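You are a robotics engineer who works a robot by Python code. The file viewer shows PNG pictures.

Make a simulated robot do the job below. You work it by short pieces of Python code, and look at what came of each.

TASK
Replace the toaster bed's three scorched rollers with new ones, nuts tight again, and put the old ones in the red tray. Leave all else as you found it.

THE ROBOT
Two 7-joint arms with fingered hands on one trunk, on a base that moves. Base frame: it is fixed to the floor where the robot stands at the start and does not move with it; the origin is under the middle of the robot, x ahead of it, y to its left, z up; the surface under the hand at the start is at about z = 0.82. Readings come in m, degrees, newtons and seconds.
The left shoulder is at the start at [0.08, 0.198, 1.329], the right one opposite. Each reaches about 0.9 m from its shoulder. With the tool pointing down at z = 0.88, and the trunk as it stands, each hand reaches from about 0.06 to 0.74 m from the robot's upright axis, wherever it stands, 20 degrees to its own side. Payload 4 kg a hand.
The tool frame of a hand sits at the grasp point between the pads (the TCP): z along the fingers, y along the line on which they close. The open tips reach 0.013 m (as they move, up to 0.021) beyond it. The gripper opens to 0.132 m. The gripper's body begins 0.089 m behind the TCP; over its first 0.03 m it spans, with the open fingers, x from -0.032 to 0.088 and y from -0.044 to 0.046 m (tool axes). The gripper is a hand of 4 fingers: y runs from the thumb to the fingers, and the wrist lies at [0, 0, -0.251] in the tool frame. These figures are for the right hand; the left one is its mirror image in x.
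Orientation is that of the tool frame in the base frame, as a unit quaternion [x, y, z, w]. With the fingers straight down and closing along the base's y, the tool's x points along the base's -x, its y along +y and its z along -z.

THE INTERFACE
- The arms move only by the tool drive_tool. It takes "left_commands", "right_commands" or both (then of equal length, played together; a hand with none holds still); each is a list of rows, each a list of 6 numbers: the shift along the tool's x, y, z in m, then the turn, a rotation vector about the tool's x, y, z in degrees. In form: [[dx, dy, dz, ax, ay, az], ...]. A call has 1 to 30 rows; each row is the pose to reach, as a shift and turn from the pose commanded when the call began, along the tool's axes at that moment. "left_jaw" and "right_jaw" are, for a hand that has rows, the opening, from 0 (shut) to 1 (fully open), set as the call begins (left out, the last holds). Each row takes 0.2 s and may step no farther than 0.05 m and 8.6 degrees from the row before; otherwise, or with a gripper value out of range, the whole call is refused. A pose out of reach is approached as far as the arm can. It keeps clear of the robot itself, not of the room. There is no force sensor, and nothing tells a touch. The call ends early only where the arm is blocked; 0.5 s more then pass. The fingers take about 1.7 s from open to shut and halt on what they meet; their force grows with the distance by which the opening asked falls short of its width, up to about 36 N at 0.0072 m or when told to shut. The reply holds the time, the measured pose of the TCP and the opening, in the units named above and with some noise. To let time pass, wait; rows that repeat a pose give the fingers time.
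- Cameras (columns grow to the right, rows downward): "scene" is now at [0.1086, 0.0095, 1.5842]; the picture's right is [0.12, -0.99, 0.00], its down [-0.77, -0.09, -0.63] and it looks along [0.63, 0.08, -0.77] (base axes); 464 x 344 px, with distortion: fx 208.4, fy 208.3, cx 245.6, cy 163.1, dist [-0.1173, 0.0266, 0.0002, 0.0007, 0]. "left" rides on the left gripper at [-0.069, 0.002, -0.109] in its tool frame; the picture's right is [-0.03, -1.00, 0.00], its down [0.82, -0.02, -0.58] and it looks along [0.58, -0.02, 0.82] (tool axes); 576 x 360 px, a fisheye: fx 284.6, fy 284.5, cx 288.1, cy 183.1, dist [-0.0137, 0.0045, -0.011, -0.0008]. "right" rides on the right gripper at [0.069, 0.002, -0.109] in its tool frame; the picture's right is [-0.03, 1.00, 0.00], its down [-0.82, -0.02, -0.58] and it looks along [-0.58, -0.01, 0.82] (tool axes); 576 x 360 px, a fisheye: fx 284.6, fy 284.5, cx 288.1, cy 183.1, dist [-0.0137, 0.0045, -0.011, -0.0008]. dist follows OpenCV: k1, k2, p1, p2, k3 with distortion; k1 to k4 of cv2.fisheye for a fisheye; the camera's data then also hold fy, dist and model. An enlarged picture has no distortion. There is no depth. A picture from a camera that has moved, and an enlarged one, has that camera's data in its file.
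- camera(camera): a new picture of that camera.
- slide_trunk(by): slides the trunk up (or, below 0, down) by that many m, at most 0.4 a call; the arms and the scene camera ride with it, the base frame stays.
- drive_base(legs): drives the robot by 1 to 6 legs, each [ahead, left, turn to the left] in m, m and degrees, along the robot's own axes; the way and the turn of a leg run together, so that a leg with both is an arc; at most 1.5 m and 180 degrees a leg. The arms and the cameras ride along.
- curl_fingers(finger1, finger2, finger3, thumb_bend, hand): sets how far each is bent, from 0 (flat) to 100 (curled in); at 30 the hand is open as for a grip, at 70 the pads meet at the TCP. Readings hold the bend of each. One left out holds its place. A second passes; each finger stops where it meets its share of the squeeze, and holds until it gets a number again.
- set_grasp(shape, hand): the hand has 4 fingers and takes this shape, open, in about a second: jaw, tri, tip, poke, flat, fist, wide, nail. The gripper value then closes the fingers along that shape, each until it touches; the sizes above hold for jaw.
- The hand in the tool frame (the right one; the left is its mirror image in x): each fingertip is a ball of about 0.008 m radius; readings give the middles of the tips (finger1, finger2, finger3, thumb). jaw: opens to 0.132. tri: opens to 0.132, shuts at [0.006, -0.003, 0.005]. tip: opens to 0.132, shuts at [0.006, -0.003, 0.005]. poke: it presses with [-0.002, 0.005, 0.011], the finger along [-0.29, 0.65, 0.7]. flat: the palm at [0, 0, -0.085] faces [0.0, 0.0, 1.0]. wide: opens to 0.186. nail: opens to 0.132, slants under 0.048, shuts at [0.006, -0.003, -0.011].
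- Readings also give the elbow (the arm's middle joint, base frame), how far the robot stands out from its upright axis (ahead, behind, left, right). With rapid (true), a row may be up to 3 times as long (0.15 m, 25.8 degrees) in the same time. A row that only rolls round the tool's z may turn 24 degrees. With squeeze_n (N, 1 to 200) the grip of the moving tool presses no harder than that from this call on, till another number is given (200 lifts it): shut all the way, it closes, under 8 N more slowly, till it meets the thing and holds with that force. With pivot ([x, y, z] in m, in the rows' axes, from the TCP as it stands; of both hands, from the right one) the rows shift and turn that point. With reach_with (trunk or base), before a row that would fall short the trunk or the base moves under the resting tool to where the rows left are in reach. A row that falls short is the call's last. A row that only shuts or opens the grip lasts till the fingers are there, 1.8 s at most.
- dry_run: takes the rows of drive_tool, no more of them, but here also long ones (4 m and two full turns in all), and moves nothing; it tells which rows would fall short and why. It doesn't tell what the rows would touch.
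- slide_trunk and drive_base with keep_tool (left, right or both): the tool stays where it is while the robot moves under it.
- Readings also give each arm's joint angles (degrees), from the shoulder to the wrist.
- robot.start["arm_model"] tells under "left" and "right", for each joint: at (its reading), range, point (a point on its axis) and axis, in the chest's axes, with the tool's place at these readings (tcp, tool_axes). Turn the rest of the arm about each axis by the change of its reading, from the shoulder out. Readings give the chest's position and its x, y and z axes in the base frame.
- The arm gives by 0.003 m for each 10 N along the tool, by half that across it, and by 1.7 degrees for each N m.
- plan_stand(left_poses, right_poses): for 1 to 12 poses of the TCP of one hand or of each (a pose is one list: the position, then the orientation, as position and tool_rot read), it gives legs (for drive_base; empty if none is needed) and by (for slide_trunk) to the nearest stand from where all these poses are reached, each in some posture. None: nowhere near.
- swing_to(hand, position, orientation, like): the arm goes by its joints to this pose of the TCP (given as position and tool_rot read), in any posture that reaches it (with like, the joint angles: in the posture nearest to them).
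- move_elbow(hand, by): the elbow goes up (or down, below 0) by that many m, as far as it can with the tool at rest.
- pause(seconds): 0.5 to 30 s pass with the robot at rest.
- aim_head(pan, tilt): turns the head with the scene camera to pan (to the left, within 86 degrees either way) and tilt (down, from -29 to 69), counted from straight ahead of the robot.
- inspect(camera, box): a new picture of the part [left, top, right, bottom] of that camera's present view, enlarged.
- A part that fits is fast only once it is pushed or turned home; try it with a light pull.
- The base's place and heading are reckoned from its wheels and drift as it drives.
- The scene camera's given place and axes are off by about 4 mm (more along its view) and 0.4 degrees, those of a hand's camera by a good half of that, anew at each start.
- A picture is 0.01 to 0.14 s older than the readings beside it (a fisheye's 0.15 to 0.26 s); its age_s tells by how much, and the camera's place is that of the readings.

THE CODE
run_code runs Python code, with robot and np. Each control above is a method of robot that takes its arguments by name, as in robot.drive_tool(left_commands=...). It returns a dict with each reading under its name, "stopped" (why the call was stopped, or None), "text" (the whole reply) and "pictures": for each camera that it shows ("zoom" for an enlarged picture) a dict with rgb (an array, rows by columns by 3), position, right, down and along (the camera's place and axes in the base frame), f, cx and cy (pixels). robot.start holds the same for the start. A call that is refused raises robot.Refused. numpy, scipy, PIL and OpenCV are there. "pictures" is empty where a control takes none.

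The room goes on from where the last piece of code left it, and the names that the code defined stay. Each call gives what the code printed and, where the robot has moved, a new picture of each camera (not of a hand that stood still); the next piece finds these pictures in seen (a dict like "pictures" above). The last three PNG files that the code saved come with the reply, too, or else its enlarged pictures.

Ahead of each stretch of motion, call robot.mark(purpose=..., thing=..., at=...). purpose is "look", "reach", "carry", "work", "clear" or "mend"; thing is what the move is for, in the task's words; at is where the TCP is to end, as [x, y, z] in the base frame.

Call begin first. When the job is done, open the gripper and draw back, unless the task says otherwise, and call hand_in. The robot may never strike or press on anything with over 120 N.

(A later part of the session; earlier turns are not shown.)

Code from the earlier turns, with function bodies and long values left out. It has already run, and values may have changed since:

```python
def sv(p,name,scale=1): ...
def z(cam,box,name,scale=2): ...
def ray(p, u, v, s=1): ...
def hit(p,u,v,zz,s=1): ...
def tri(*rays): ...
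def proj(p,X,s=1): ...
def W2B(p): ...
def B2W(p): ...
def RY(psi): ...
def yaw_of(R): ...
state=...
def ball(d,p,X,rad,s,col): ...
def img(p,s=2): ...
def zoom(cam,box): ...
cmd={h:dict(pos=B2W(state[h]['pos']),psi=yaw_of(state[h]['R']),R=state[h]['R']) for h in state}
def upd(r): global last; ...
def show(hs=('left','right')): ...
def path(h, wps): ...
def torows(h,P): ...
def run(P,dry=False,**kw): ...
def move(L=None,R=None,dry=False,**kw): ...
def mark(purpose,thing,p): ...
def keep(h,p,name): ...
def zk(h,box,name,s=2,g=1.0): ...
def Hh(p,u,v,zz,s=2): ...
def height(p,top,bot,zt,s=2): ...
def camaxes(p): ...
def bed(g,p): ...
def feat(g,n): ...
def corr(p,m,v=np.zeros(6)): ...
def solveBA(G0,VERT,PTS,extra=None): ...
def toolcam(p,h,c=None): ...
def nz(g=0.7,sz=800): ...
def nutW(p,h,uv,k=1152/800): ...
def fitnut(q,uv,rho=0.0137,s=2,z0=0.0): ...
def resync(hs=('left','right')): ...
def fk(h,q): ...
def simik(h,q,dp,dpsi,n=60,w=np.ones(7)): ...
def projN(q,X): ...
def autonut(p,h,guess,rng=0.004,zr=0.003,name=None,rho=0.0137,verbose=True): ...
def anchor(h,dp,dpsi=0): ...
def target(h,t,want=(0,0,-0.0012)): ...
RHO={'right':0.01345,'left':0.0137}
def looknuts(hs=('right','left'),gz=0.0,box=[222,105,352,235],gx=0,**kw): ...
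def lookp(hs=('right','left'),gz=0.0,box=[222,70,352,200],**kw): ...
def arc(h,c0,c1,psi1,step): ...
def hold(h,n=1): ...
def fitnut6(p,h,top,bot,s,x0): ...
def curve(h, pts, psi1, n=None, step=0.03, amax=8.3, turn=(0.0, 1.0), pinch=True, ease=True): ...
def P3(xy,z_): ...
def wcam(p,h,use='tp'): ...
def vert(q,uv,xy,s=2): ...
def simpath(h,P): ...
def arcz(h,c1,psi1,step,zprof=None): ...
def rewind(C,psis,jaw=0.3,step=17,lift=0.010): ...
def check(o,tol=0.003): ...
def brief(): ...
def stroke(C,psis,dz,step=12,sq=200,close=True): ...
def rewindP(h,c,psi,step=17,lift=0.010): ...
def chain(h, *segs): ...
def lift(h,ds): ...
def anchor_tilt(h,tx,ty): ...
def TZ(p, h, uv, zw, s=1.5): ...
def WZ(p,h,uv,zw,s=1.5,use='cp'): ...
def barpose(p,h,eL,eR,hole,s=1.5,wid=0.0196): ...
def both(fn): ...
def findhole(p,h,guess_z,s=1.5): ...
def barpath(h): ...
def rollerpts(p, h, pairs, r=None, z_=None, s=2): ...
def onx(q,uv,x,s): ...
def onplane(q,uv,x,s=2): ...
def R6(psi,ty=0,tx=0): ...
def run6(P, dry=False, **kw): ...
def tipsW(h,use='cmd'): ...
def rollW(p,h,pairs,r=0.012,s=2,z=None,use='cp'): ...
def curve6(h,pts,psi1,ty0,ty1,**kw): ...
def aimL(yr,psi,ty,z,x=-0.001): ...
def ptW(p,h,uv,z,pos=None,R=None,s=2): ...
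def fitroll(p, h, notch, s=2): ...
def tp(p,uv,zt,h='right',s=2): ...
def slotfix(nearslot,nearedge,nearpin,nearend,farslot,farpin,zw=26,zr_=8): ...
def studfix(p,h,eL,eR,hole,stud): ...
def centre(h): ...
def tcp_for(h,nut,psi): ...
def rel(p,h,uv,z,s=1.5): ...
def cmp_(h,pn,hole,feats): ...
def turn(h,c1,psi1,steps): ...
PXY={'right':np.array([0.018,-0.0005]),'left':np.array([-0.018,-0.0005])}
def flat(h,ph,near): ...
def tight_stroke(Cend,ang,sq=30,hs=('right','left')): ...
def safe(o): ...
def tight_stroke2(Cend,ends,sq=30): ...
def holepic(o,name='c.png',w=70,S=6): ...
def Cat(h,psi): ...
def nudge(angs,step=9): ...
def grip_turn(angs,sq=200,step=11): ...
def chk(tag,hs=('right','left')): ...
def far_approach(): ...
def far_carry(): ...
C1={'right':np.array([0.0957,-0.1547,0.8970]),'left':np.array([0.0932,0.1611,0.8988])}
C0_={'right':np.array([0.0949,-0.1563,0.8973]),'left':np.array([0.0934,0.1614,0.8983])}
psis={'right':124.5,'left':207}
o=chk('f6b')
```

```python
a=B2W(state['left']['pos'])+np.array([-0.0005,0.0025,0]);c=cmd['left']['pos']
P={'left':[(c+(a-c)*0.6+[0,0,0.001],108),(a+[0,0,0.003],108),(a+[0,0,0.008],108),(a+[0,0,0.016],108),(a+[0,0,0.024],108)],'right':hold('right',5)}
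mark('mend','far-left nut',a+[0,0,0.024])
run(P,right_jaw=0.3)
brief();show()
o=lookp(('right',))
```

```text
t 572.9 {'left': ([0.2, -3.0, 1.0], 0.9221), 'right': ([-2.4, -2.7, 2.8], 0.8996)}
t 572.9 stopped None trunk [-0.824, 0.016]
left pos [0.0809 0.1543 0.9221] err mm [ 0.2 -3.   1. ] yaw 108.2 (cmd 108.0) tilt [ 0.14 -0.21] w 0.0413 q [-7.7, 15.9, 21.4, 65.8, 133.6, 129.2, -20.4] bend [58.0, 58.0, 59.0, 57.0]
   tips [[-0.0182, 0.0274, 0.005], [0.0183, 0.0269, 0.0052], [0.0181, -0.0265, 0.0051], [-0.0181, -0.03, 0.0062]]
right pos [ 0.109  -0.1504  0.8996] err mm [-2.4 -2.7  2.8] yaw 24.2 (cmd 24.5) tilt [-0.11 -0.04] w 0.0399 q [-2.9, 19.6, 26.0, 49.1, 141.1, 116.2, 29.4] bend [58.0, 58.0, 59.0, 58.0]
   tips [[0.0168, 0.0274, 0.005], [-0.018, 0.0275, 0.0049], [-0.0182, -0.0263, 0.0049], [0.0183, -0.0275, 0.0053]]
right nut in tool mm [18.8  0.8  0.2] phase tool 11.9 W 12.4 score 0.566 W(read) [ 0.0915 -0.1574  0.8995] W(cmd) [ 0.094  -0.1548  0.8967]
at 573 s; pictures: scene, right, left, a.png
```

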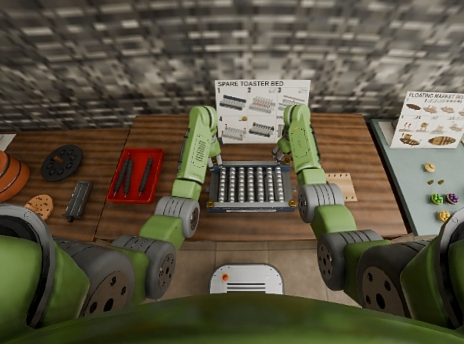

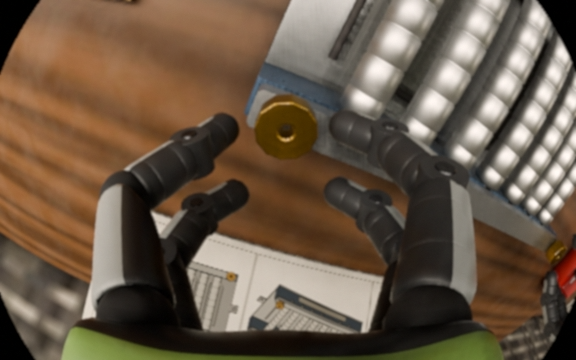

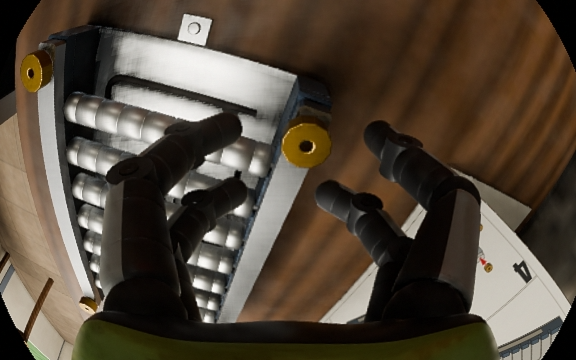

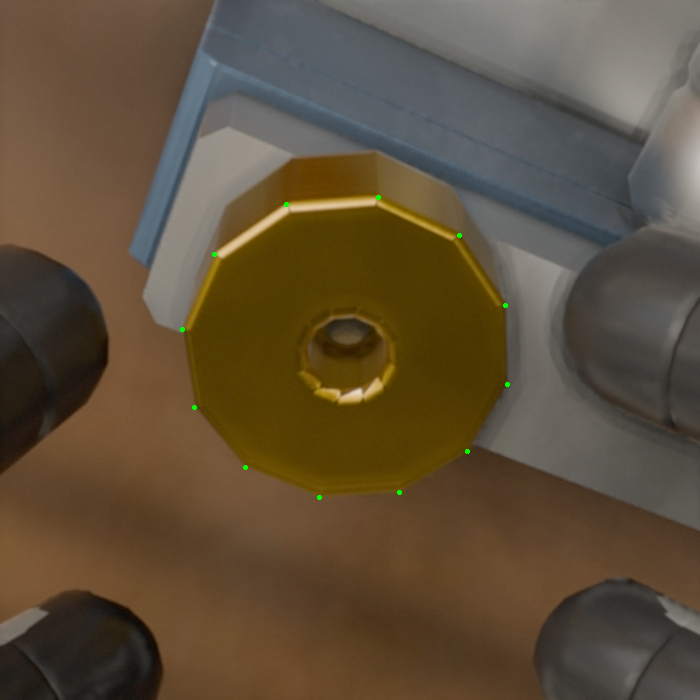

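```python
p=keep('left',zoom('left',[247,86,367,206]),'')
g=state['left']['R'].inv().apply(W2B(np.array([0.0935,0.1595,0.8965]))-state['left']['pos']);print(g)
ol=autonut(p,'left',g,name='b.png',rho=RHO['left']);ol['p']=p
holepic({'left':ol},w=50,S=10)
pc=robot.camera(camera='left')['pictures']['left'];img(pc,1.5).save('a.png')
```

```text
[-0.0012 -0.0135  0.0256]
left nut in tool mm [  0.3 -11.6  24.2] phase tool 17.3 W 0.9 score 0.581 W(read) [0.0921 0.1575 0.8979] W(cmd) [0.0919 0.1606 0.8969]
at 573 s; pictures: b.png, c.png, a.png
```

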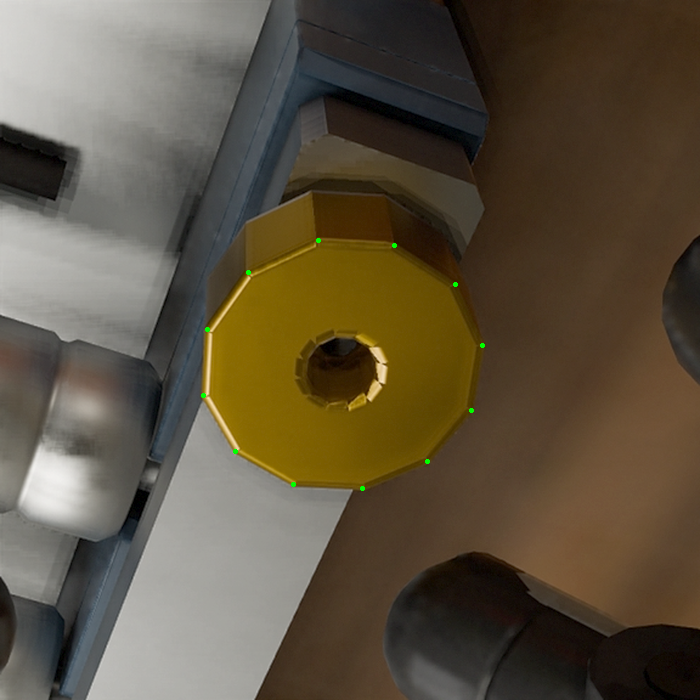

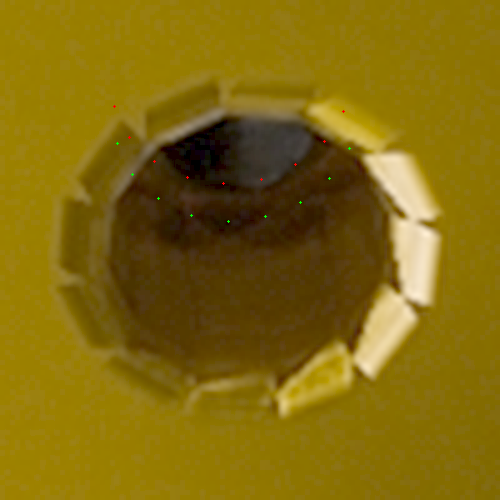

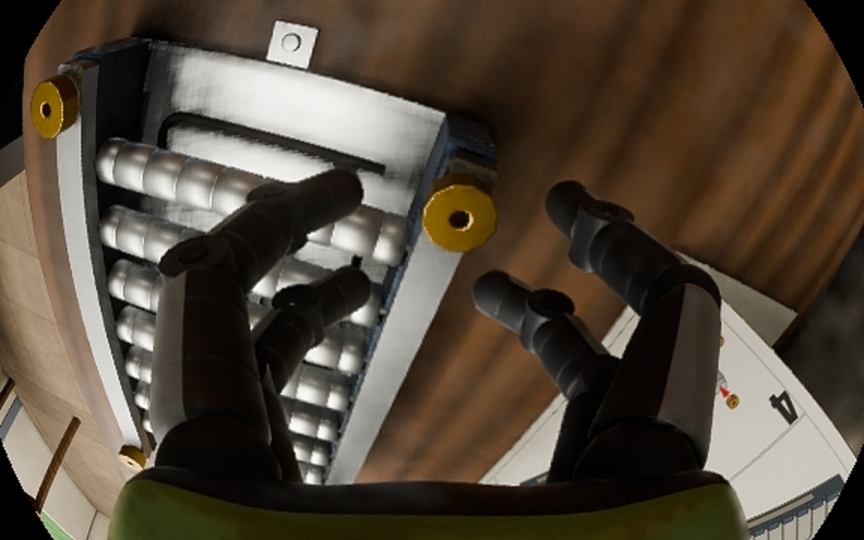

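```python
CT={'right':np.array([0.0942,-0.1550,0.8965]),'left':np.array([0.0924,0.1607,0.8975])}
c=centre('left');T=CT['left']
P={'left':[(tcp_for('left',[*(c[:2]+(T[:2]-c[:2])*u),z],108),108) for u,z in ((0.35,0.921),(0.8,0.919),(1,0.914),(1,0.907),(1,0.901),(1,0.8975))],
   'right':turn('right',CT['right'],29.5,[1,1,1])}
mark('mend','far-left nut',T)
run(P)
o=chk('f6c');show()
```

```text
right nut in tool mm [16.7 -1.4  0.9] phase tool 17.1 W 12.4 score 0.575 W(read) [ 0.0929 -0.1574  0.8975] W(cmd) [ 0.0958 -0.1552  0.8956]
left nut in tool mm [-16.1  -1.7  -0.2] phase tool 17.5 W 0.7 score 0.563 W(read) [0.0938 0.159  0.8953] W(cmd) [0.0941 0.1593 0.8977]
t 574.6 {'left': ([-0.2, -0.2, -2.3], 0.8952), 'right': ([-2.8, -2.3, 1.8], 0.8983)}
{'right': (0.04, 29.4, 29.5), 'left': (0.0394, 108.2, 108.0)}
t 574.6 stopped None trunk [-0.824, 0.016]
left pos [0.0973 0.1432 0.8952] err mm [-0.2 -0.2 -2.3] yaw 108.2 (cmd 108.0) tilt [-0.06 -0.1 ] w 0.0394 q [-8.8, 22.1, 15.4, 60.1, 139.1, 120.3, -13.7] bend [58.0, 58.0, 58.0, 58.0]
   tips [[-0.0182, 0.0274, 0.005], [0.0183, 0.0269, 0.0052], [0.0179, -0.0276, 0.0048], [-0.0195, -0.0288, 0.005]]
right pos [ 0.1068 -0.148   0.8983] err mm [-2.8 -2.3  1.8] yaw 29.4 (cmd 29.5) tilt [-0.26  0.02] w 0.04 q [-3.1, 19.4, 26.4, 48.7, 141.2, 116.2, 24.6] bend [58.0, 58.0, 58.0, 58.0]
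   tips [[0.0168, 0.0274, 0.005], [-0.018, 0.0275, 0.0049], [-0.0182, -0.028, 0.0044], [0.0183, -0.0275, 0.0053]]
at 575 s; pictures: scene, right, left, a.png, b.png
```

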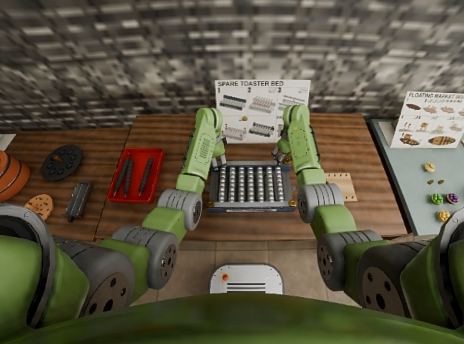

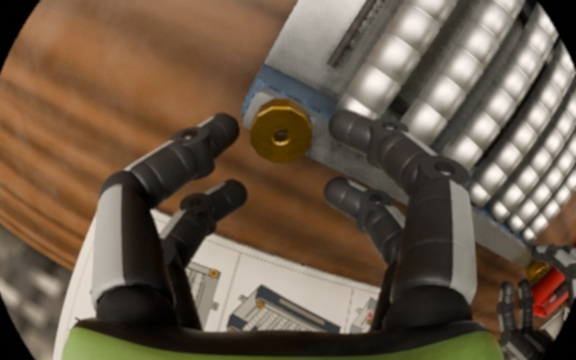

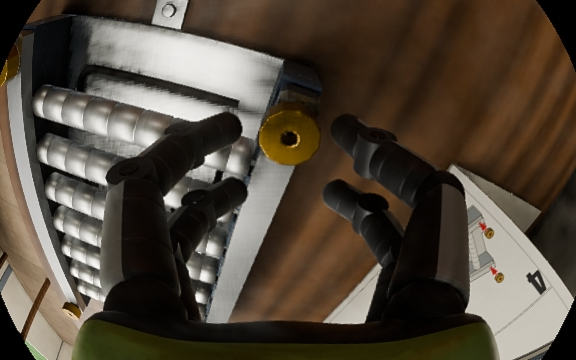

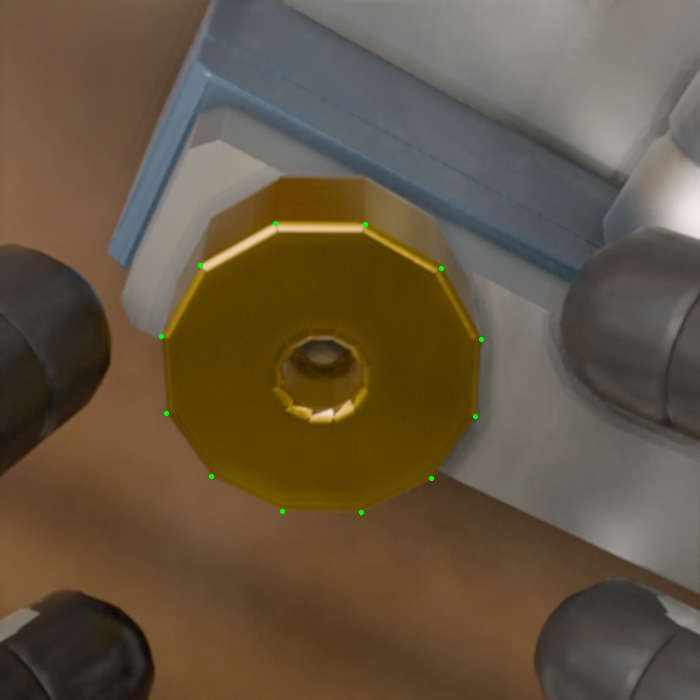

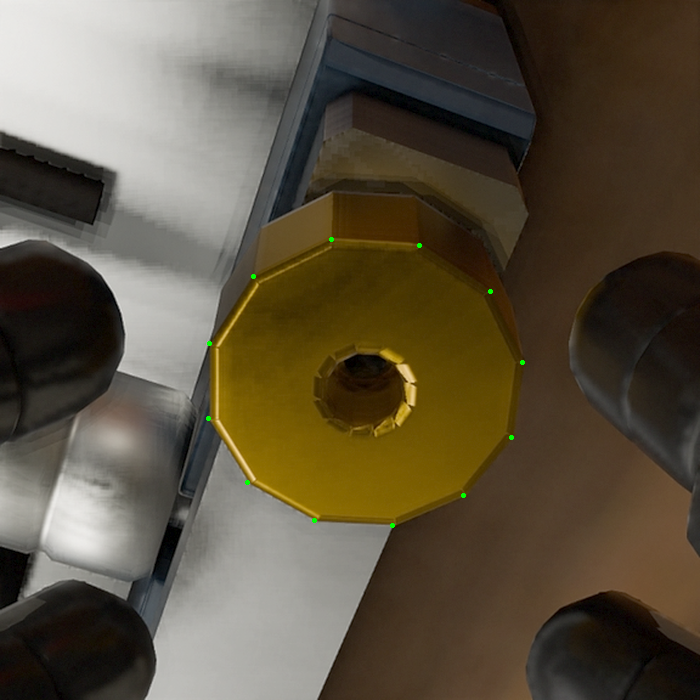

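```python
PXY['right']=np.array([0.0185,-0.0005]);PXY['left']=np.array([-0.0185,-0.0005])
CT={'right':np.r_[o['right']['Wc'][:2],0.8963],'left':np.r_[o['left']['Wc'][:2],0.8982]}
def Cat(h,psi): return CT[h].copy()
mark('work','far nuts',CT['right'])
run({h:[(tcp_for(h,CT[h],cmd[h]['psi']),cmd[h]['psi'])] for h in CT})
grip_turn({'right':14,'left':14},step=5)
o=chk('f6d');show()
```

```text
right nut in tool mm [18.   0.1  0.4] phase tool 2.8 W 12.7 score 0.584 W(read) [ 0.093  -0.157   0.8971] W(cmd) [ 0.0961 -0.1544  0.8959]
left nut in tool mm [-20.6  -0.2  -0.6] phase tool 2.6 W 1.2 score 0.575 W(read) [0.0936 0.1589 0.8959] W(cmd) [0.0936 0.1613 0.8988]
t 577.5 {'left': ([-0.1, -2.5, -2.8], 0.8954), 'right': ([-3.1, -2.6, 1.2], 0.8975)}
{'right': (0.015, 15.5, 15.5), 'left': (0.0172, 93.8, 94.0)}
t 577.5 stopped None trunk [-0.824, 0.016]
left pos [0.0948 0.1383 0.8954] err mm [-0.1 -2.5 -2.8] yaw 93.8 (cmd 94.0) tilt [-0.3  -0.21] w 0.0172 q [-9.3, 21.3, 16.6, 59.4, 139.2, 120.3, -27.5] bend [65.0, 72.0, 72.0, 62.0]
   tips [[-0.0175, 0.018, 0.0035], [0.0178, 0.004, 0.0026], [0.0179, -0.0037, 0.0031], [-0.0188, -0.0182, 0.004]]
right pos [ 0.1103 -0.1523  0.8975] err mm [-3.1 -2.6  1.2] yaw 15.5 (cmd 15.5) tilt [-0.25  0.06] w 0.015 q [-2.6, 20.7, 24.5, 49.3, 141.3, 116.0, 38.1] bend [63.0, 72.0, 71.0, 63.0]
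   tips [[0.0182, 0.0194, 0.005], [-0.018, 0.0032, 0.0054], [-0.0187, -0.0069, 0.0043], [0.0185, -0.0197, 0.0054]]
at 577 s; pictures: scene, right, left, a.png, b.png
```

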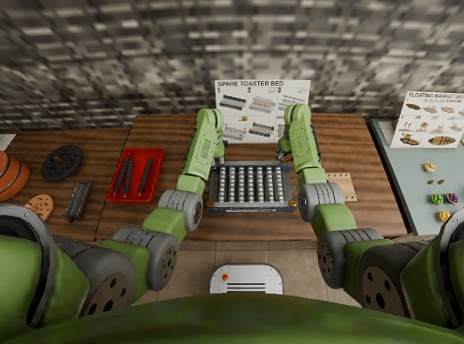

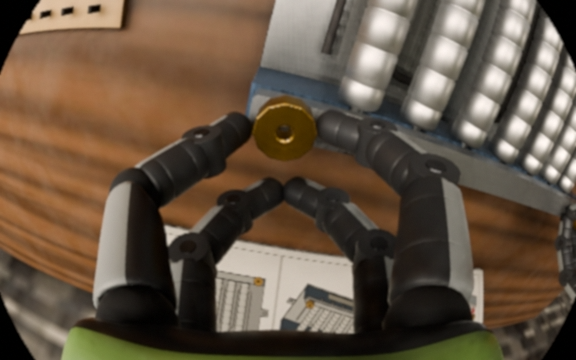

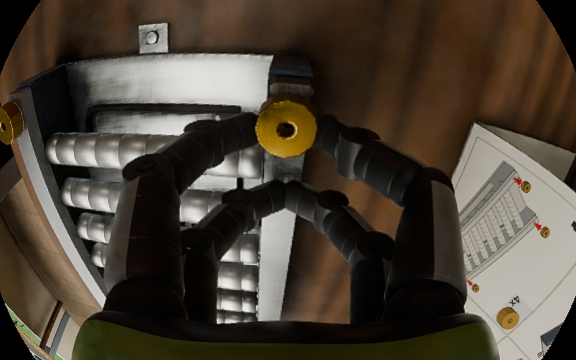

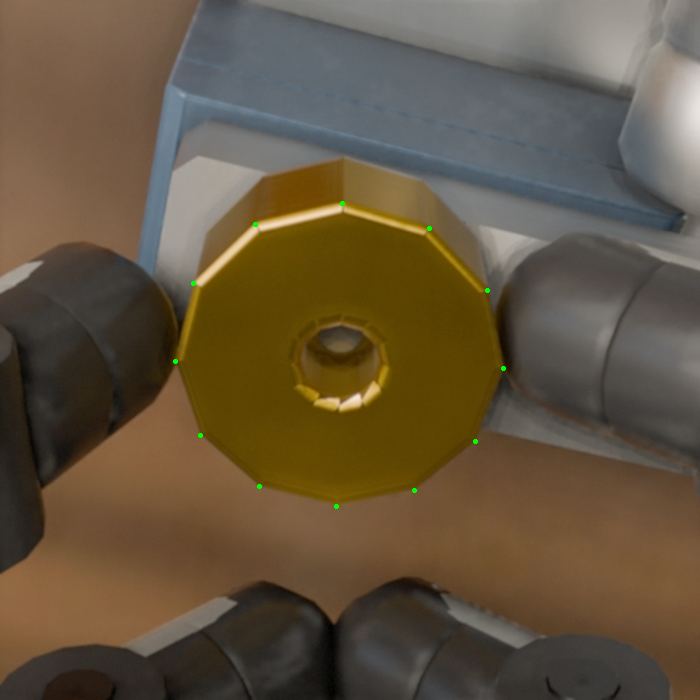

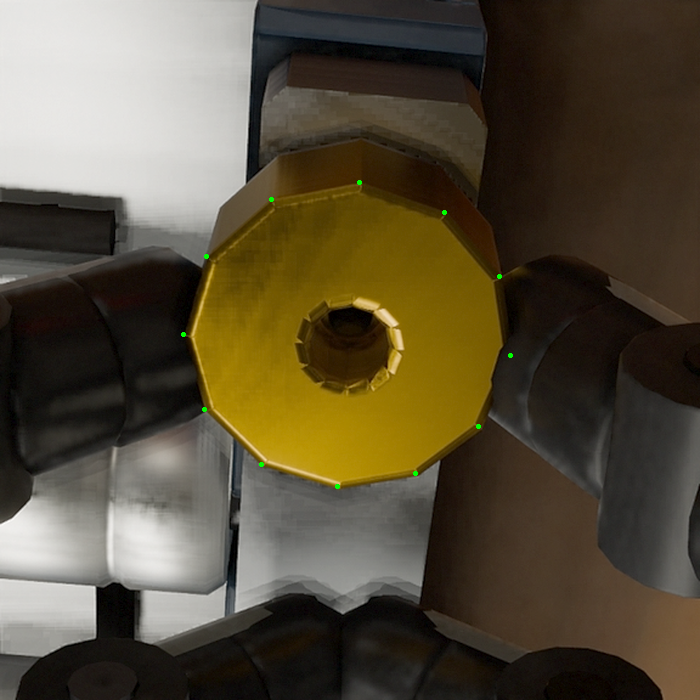

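```python
r=robot.camera(camera='right');print(r['text'][:1500])
o=lookp()
```

```text
taken
right nut in tool mm [18.   0.2  0.4] phase tool 2.4 W 13.1 score 0.568 W(read) [ 0.0929 -0.157   0.8972] W(cmd) [ 0.096  -0.1544  0.8959]
left nut in tool mm [-20.7  -0.3  -1.2] phase tool 2.9 W 0.9 score 0.572 W(read) [0.0937 0.159  0.8965] W(cmd) [0.0937 0.1615 0.8994]
at 577 s; pictures: a.png, b.png
```

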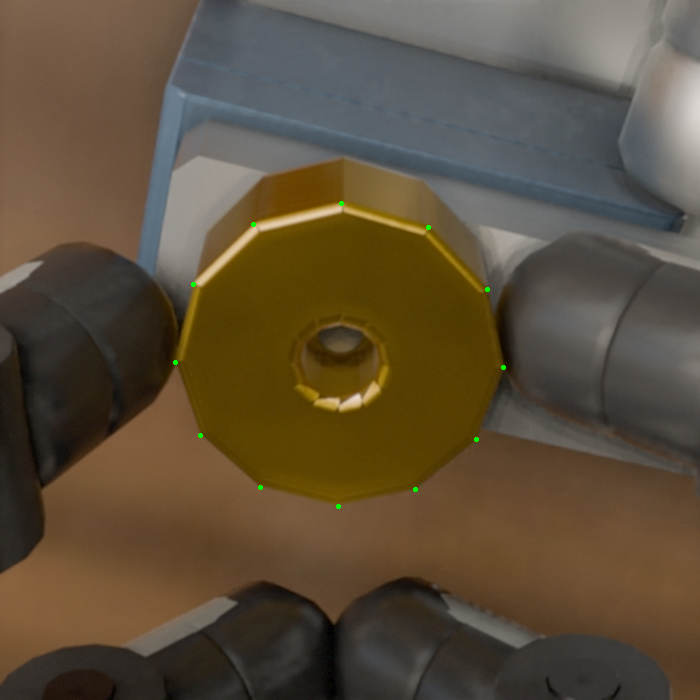

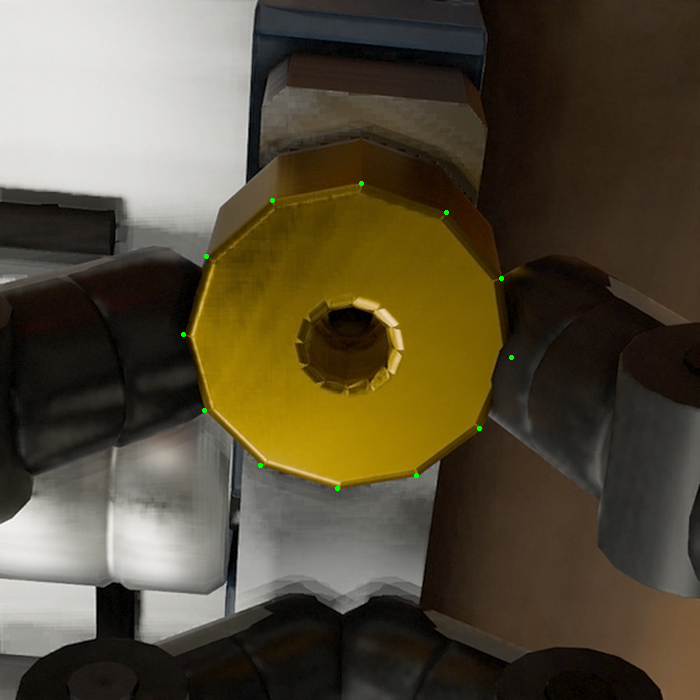

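```python
PXY['right']=np.array([0.018,-0.0005]);PXY['left']=np.array([-0.018,-0.0005])
CT={'right':np.array([0.0958,-0.1547,0.8956]),'left':np.array([0.0937,0.1606,0.8985])}
P={h:hold(h)+turn(h,CT[h],a,[1,1,1]) for h,a in (('right',30.0),('left',108.5))}
run(P,left_jaw=0.3,right_jaw=0.3)
o=chk('f6e')
```

```text
right nut in tool mm [18.  -0.5 -1.5] phase tool 17.0 W 13.0 score 0.570 W(read) [ 0.0948 -0.1571  0.8957] W(cmd) [ 0.0958 -0.1547  0.8971]
left nut in tool mm [-17.6  -0.5  -0.5] phase tool 17.8 W 0.7 score 0.556 W(read) [0.0938 0.1596 0.8977] W(cmd) [0.0938 0.1602 0.899 ]
t 579.6 {'left': ([-0.0, -0.6, -1.3], 0.8972), 'right': ([-1.0, -2.5, -1.5], 0.8941)}
{'right': (0.0409, 30.0, 30.0), 'left': (0.0392, 108.4, 108.5)}
at 580 s; pictures: scene, right, left, a.png, b.png
```

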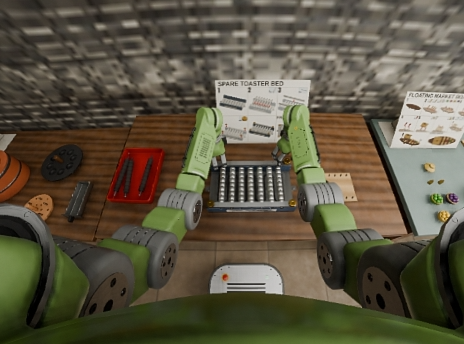

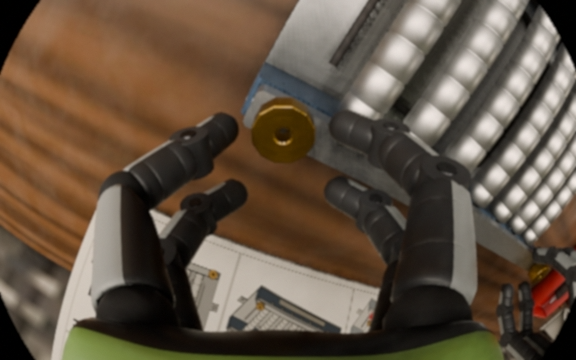

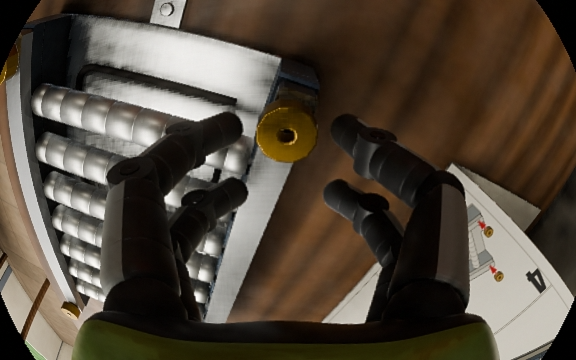

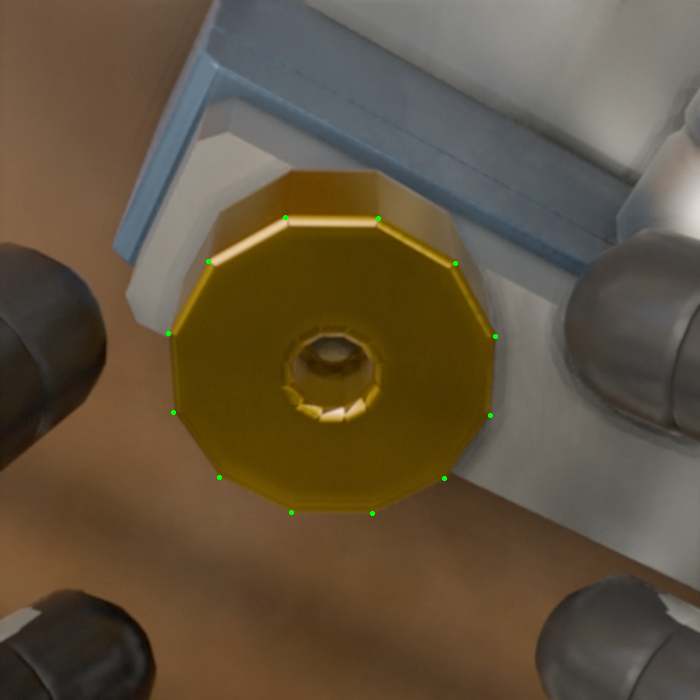

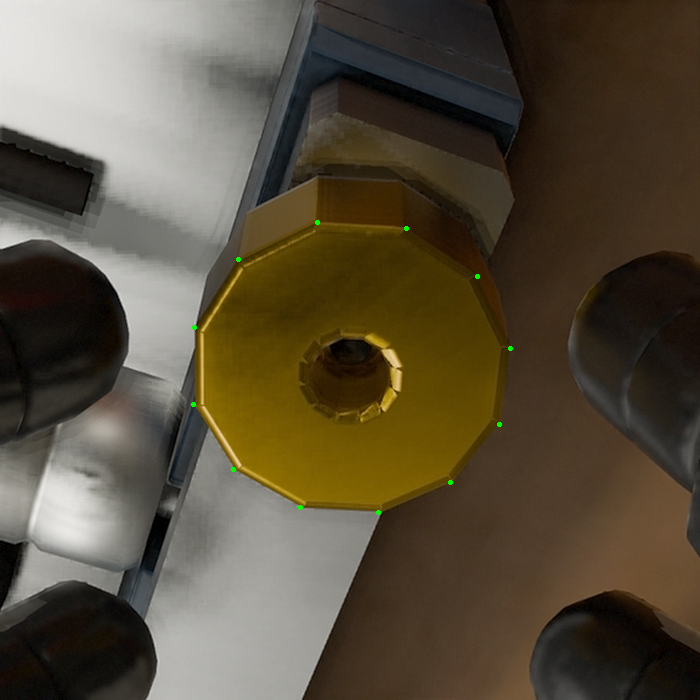

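```python
run({h:hold(h) for h in cmd},left_jaw=0,right_jaw=0,squeeze_n=200)
o=chk('f6f');show()
```

```text
right nut in tool mm [14.2  0.9 -3.8] phase tool 18.6 W 12.0 score 0.580 W(read) [ 0.0945 -0.1572  0.8962] W(cmd) [ 0.0984 -0.1515  0.8994]
left nut in tool mm [-17.9  -0.1  -0.1] phase tool 17.2 W 0.9 score 0.478 W(read) [0.0952 0.1592 0.8963] W(cmd) [0.0934 0.1604 0.8986]
t 581.9 {'left': ([1.7, -1.3, -2.3], 0.8962), 'right': ([-4.0, -5.5, -3.4], 0.8922)}
{'right': (0.0182, 30.6, 30.0), 'left': (0.0145, 108.0, 108.5)}
t 581.9 stopped None trunk [-0.824, 0.016]
left pos [0.1006 0.1421 0.8962] err mm [ 1.7 -1.3 -2.3] yaw 108.0 (cmd 108.5) tilt [0. 0.] w 0.0145 q [-8.8, 22.5, 15.2, 59.5, 139.3, 119.7, -13.4] bend [64.0, 72.0, 72.0, 63.0]
   tips [[-0.0184, 0.0186, 0.004], [0.0182, 0.0042, 0.003], [0.0176, -0.0042, 0.004], [-0.0183, -0.0178, 0.0037]]
right pos [ 0.1071 -0.1508  0.8922] err mm [-4.  -5.5 -3.4] yaw 30.6 (cmd 30.0) tilt [-0.87  0.02] w 0.0182 q [-2.8, 20.4, 25.4, 47.7, 141.5, 115.7, 23.4] bend [63.0, 72.0, 72.0, 63.0]
   tips [[0.018, 0.0201, 0.0042], [-0.018, 0.0038, 0.0025], [-0.018, -0.0049, 0.0032], [0.0171, -0.0167, 0.0026]]
at 582 s; pictures: scene, right, left, a.png, b.png
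```

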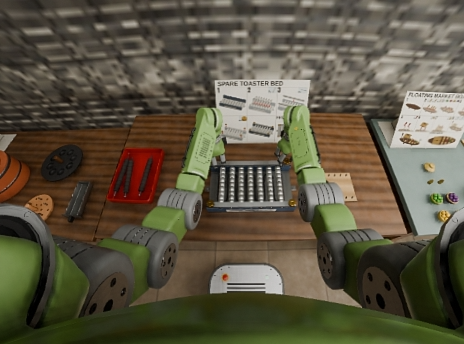

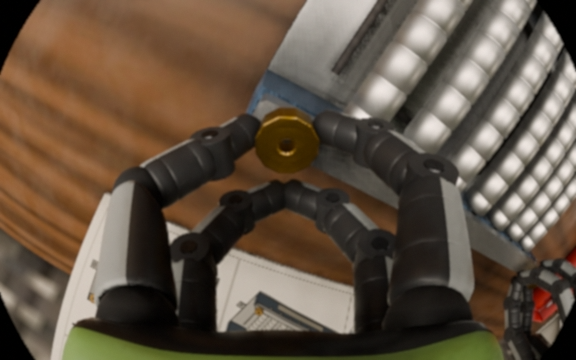

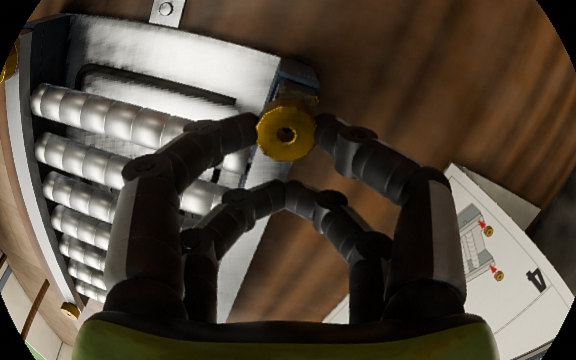

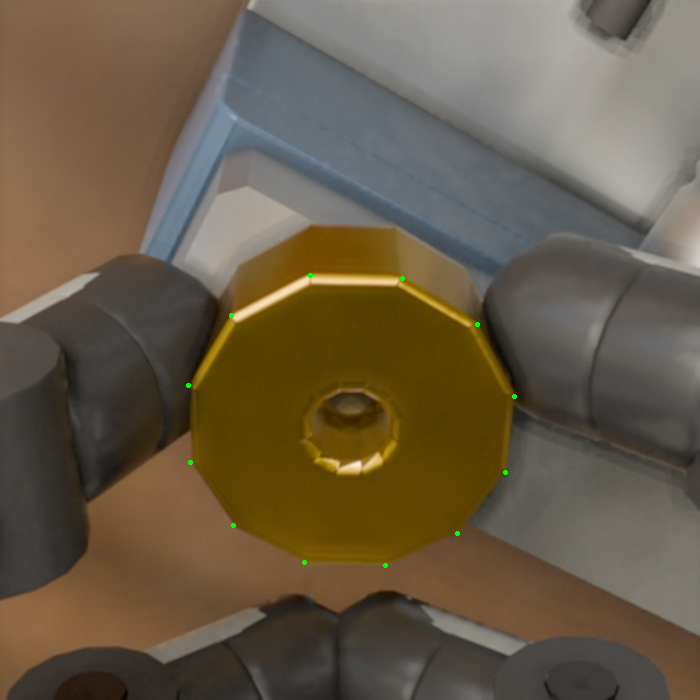

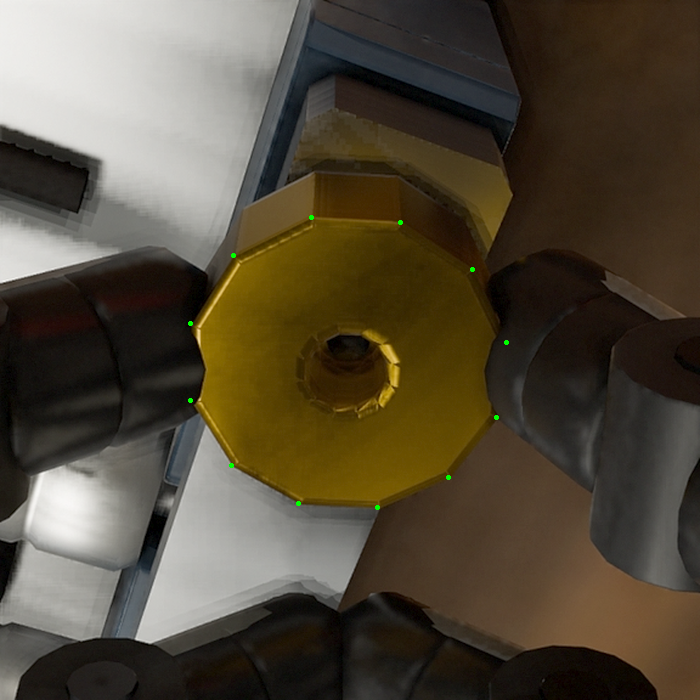

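```python
CT['right']=np.array([0.0953,-0.1549,0.8972])
P={'right':hold('right')+turn('right',CT['right'],28.0,[1,1,1]),'left':hold('left')+turn('left',CT['left'],100.5,[1,1,1])}
run(P,right_jaw=0.3)
o=chk('f6g');show()
```

```text
right nut in tool mm [18.8 -0.5 -0.4] phase tool 15.7 W 12.2 score 0.565 W(read) [ 0.0938 -0.1581  0.8964] W(cmd) [ 0.0946 -0.1552  0.8976]
left nut in tool mm [-17.4   0.2   0.3] phase tool 10.5 W 0.5 score 0.503 W(read) [0.0939 0.1586 0.8957] W(cmd) [0.0932 0.1598 0.8982]
t 584.0 {'left': ([0.9, -1.2, -2.4], 0.8961), 'right': ([-0.8, -2.8, -1.2], 0.896)}
{'right': (0.0408, 27.9, 28.0), 'left': (0.0149, 101.1, 100.5)}
t 584.0 stopped None trunk [-0.824, 0.016]
left pos [0.0974 0.1416 0.8961] err mm [ 0.9 -1.2 -2.4] yaw 101.1 (cmd 100.5) tilt [-0.25 -0.38] w 0.0149 q [-8.8, 21.6, 16.3, 59.6, 139.3, 120.4, -20.7] bend [64.0, 72.0, 72.0, 63.0]
   tips [[-0.0184, 0.0186, 0.004], [0.0182, 0.0042, 0.003], [0.0176, -0.0042, 0.004], [-0.0183, -0.0178, 0.0037]]
right pos [ 0.1102 -0.1489  0.896 ] err mm [-0.8 -2.8 -1.2] yaw 27.9 (cmd 28.0) tilt [-0.25  0.03] w 0.0408 q [-3.1, 20.0, 25.6, 48.6, 141.5, 115.7, 26.2] bend [58.0, 58.0, 58.0, 57.0]
   tips [[0.0175, 0.0279, 0.0048], [-0.0189, 0.0271, 0.0052], [-0.0179, -0.0271, 0.0054], [0.0182, -0.0282, 0.0049]]
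at 584 s; pictures: scene, right, left, a.png, b.png
```

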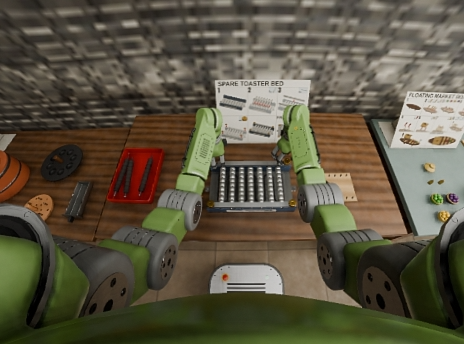

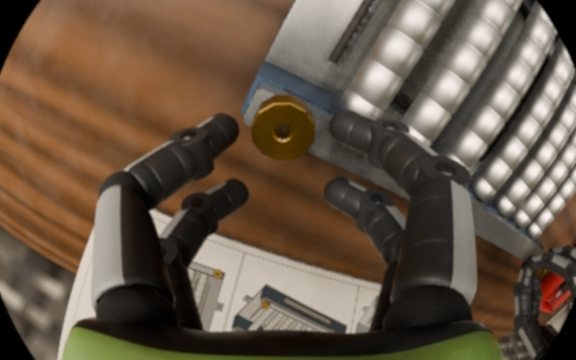

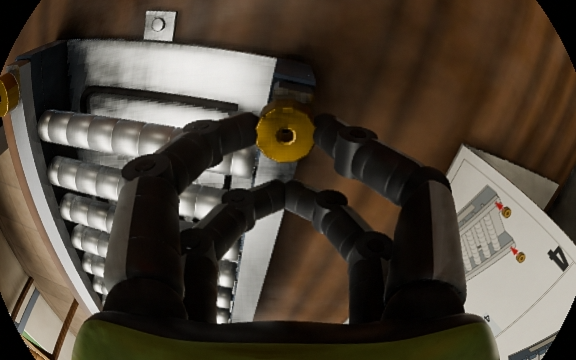

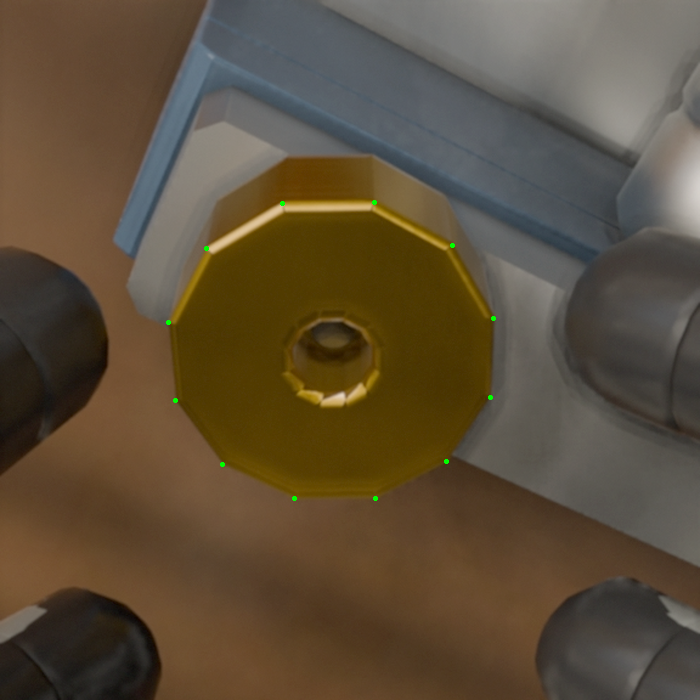

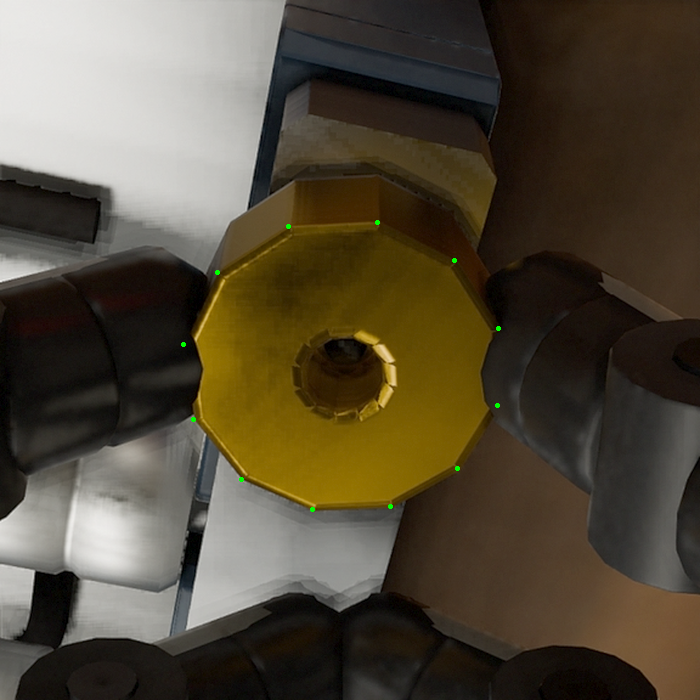

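```python
run({'right':hold('right')},right_jaw=0,squeeze_n=200)
o=chk('f6h',('right',));show(('right',))
if abs(o['right']['t'][0]-0.018)<0.002:
    nudge({'right':8,'left':8},step=4)
    o=chk('f6i');show()
```

```text
right nut in tool mm [18.6 -0.7 -0.7] phase tool 16.2 W 11.7 score 0.592 W(read) [ 0.0942 -0.1583  0.8968] W(cmd) [ 0.0949 -0.1554  0.8979]
t 585.3 {'left': ([0.9, -1.2, -2.3], 0.8962), 'right': ([-0.7, -2.9, -1.2], 0.896)}
{'right': (0.0187, 27.9, 28.0)}
t 585.3 stopped None trunk [-0.824, 0.016]
right pos [ 0.1103 -0.1489  0.896 ] err mm [-0.7 -2.9 -1.2] yaw 27.9 (cmd 28.0) tilt [-0.25  0.03] w 0.0187 q [-3.0, 20.0, 25.6, 48.6, 141.5, 115.7, 26.1] bend [62.0, 68.0, 69.0, 62.0]
   tips [[0.0177, 0.0215, 0.0053], [-0.0184, 0.012, 0.0041], [-0.0177, -0.0093, 0.006], [0.0189, -0.0203, 0.0051]]
right nut in tool mm [17.9 -0.9 -0.5] phase tool 7.9 W 12.6 score 0.518 W(read) [ 0.0947 -0.1574  0.8972] W(cmd) [ 0.0956 -0.1552  0.8977]
left nut in tool mm [-17.7  -0.    0.3] phase tool 6.7 W 26.7 score 0.537 W(read) [0.0947 0.1577 0.8962] W(cmd) [0.0932 0.1603 0.8982]
t 586.2 {'left': ([1.8, -2.5, -2.0], 0.8965), 'right': ([-0.9, -2.0, -0.6], 0.8966)}
{'right': (0.0155, 20.4, 20.0), 'left': (0.0149, 93.3, 92.5)}
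t 586.2 stopped None trunk [-0.824, 0.016]
left pos [0.0957 0.1401 0.8965] err mm [ 1.8 -2.5 -2. ] yaw 93.3 (cmd 92.5) tilt [0. 0.] w 0.0149 q [-9.1, 20.3, 17.4, 60.0, 138.9, 120.6, -28.4] bend [64.0, 72.0, 72.0, 63.0]
   tips [[-0.0184, 0.0186, 0.004], [0.0182, 0.0042, 0.003], [0.0176, -0.0042, 0.004], [-0.0202, -0.0182, 0.0038]]
right pos [ 0.1111 -0.1503  0.8966] err mm [-0.9 -2.  -0.6] yaw 20.4 (cmd 20.0) tilt [-0.39  0.12] w 0.0155 q [-2.7, 20.2, 25.0, 49.4, 141.3, 116.2, 33.3] bend [65.0, 71.0, 72.0, 63.0]
   tips [[0.0178, 0.0174, 0.0041], [-0.0179, 0.0061, 0.0039], [-0.0175, -0.0035, 0.0041], [0.0167, -0.0179, 0.0035]]
at 586 s; pictures: scene, right, left, a.png, b.png
```

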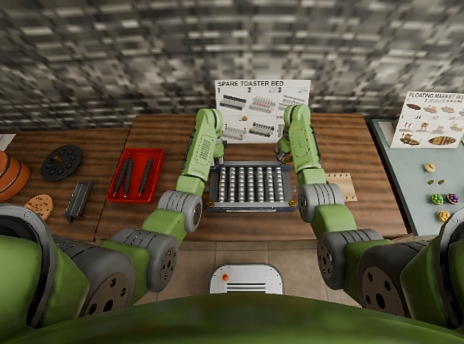

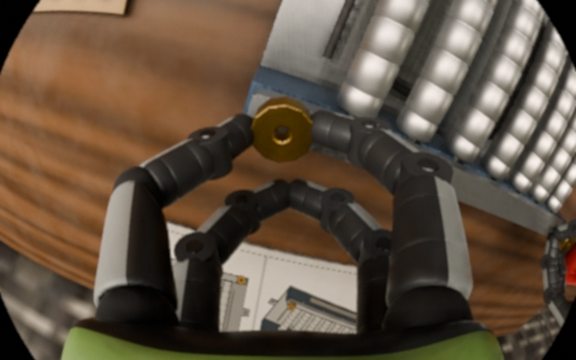

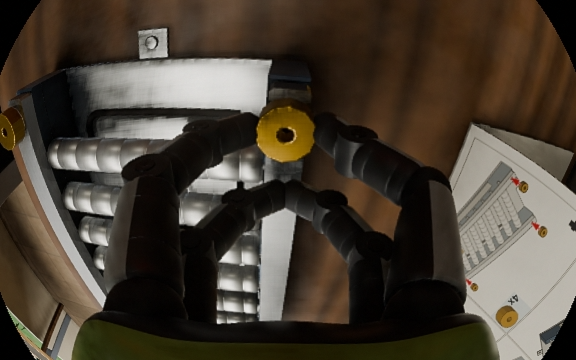

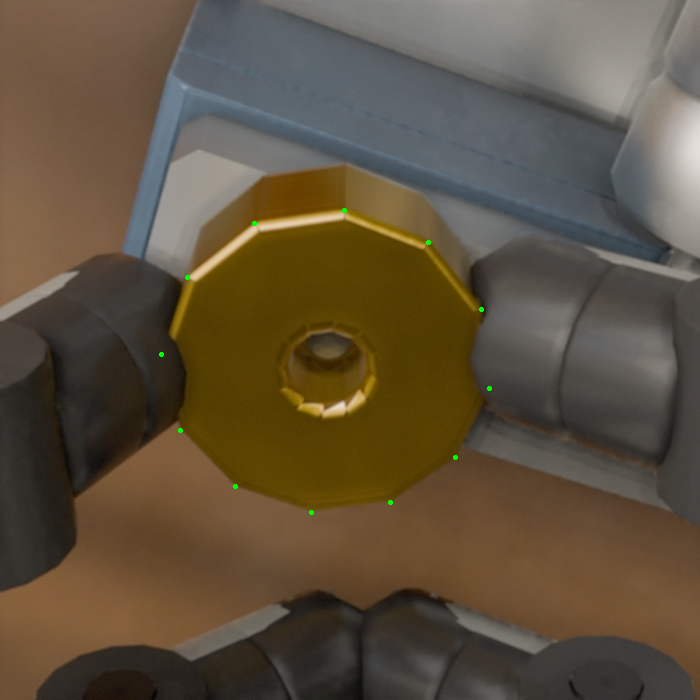

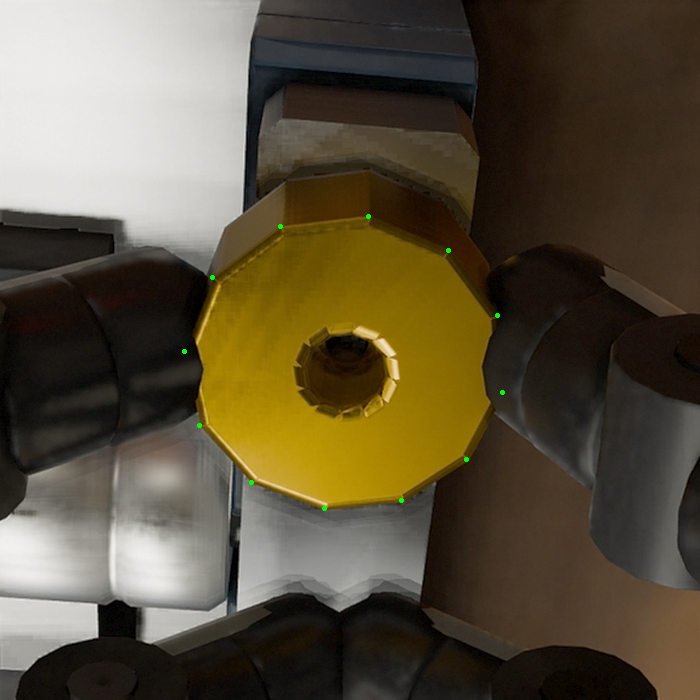

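```python
act={'right':True,'left':True};prev={h:o[h]['ph'] for h in o};tot={h:0 for h in o}
for k in range(6):
    hs=[h for h in act if act[h]]
    if not hs: break
    nudge({h:7 for h in hs},step=3.5)
    o.update(chk('f7_%d'%k,tuple(hs)))
    for h in hs:
        d=-((o[h]['ph']-prev[h]+15)%30-15);prev[h]=o[h]['ph'];tot[h]+=d
        off=abs(o[h]['t'][0])*1000-18;pt=o[h]['pht']
        print('  ',h,'gave %.1f'%d,'off %.1f'%off)
        if abs(off)>1.8 or d<1.2: act[h]=False
print(tot,act);show()
```

```text
right nut in tool mm [17.3 -0.5 -0.1] phase tool 1.9 W 11.9 score 0.521 W(read) [ 0.0932 -0.1566  0.8974] W(cmd) [ 0.096  -0.1547  0.8973]
left nut in tool mm [-17.6   0.    0.6] phase tool 4.7 W 21.8 score 0.584 W(read) [0.0945 0.159  0.8968] W(cmd) [0.0931 0.1603 0.8979]
t 587.7 {'left': ([1.7, -1.3, -1.0], 0.8975), 'right': ([-2.9, -1.6, 0.0], 0.8972)}
{'right': (0.0155, 13.8, 13.0), 'left': (0.0149, 86.5, 85.5)}
   right gave 0.7 off -0.7
   left gave 4.9 off -0.4
left nut in tool mm [-13.8  -0.3   0.3] phase tool 27.4 W 21.5 score 0.637 W(read) [0.0945 0.159  0.8966] W(cmd) [0.0926 0.1566 0.8982]
t 588.6 {'left': ([1.9, 2.4, -1.6], 0.8969), 'right': ([-3.6, -2.4, -0.9], 0.8963)}
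{'left': (0.0147, 78.9, 78.5)}
   left gave 0.2 off -4.2
{'right': np.float64(0.6983221910572297), 'left': np.float64(5.132408626621157)} {'right': False, 'left': False}
t 588.6 stopped None trunk [-0.824, 0.016]
left pos [0.0915 0.1455 0.8969] err mm [ 1.9  2.4 -1.6] yaw 78.9 (cmd 78.5) tilt [0.16 0.  ] w 0.0147 q [-8.9, 18.6, 19.3, 60.1, 138.6, 120.7, -43.2] bend [65.0, 72.0, 72.0, 63.0]
   tips [[-0.0179, 0.0172, 0.0033], [0.0182, 0.0042, 0.003], [0.0176, -0.0042, 0.004], [-0.0198, -0.0168, 0.0034]]
right pos [ 0.1091 -0.1528  0.8963] err mm [-3.6 -2.4 -0.9] yaw 13.1 (cmd 13.0) tilt [-0.27  0.17] w 0.0157 q [-2.3, 20.2, 24.5, 50.1, 141.2, 116.6, 39.9] bend [65.0, 71.0, 72.0, 63.0]
   tips [[0.0186, 0.0176, 0.0037], [-0.0179, 0.0061, 0.0039], [-0.0175, -0.0035, 0.0041], [0.0191, -0.0181, 0.004]]
at 589 s; pictures: scene, right, left, a.png, b.png
```

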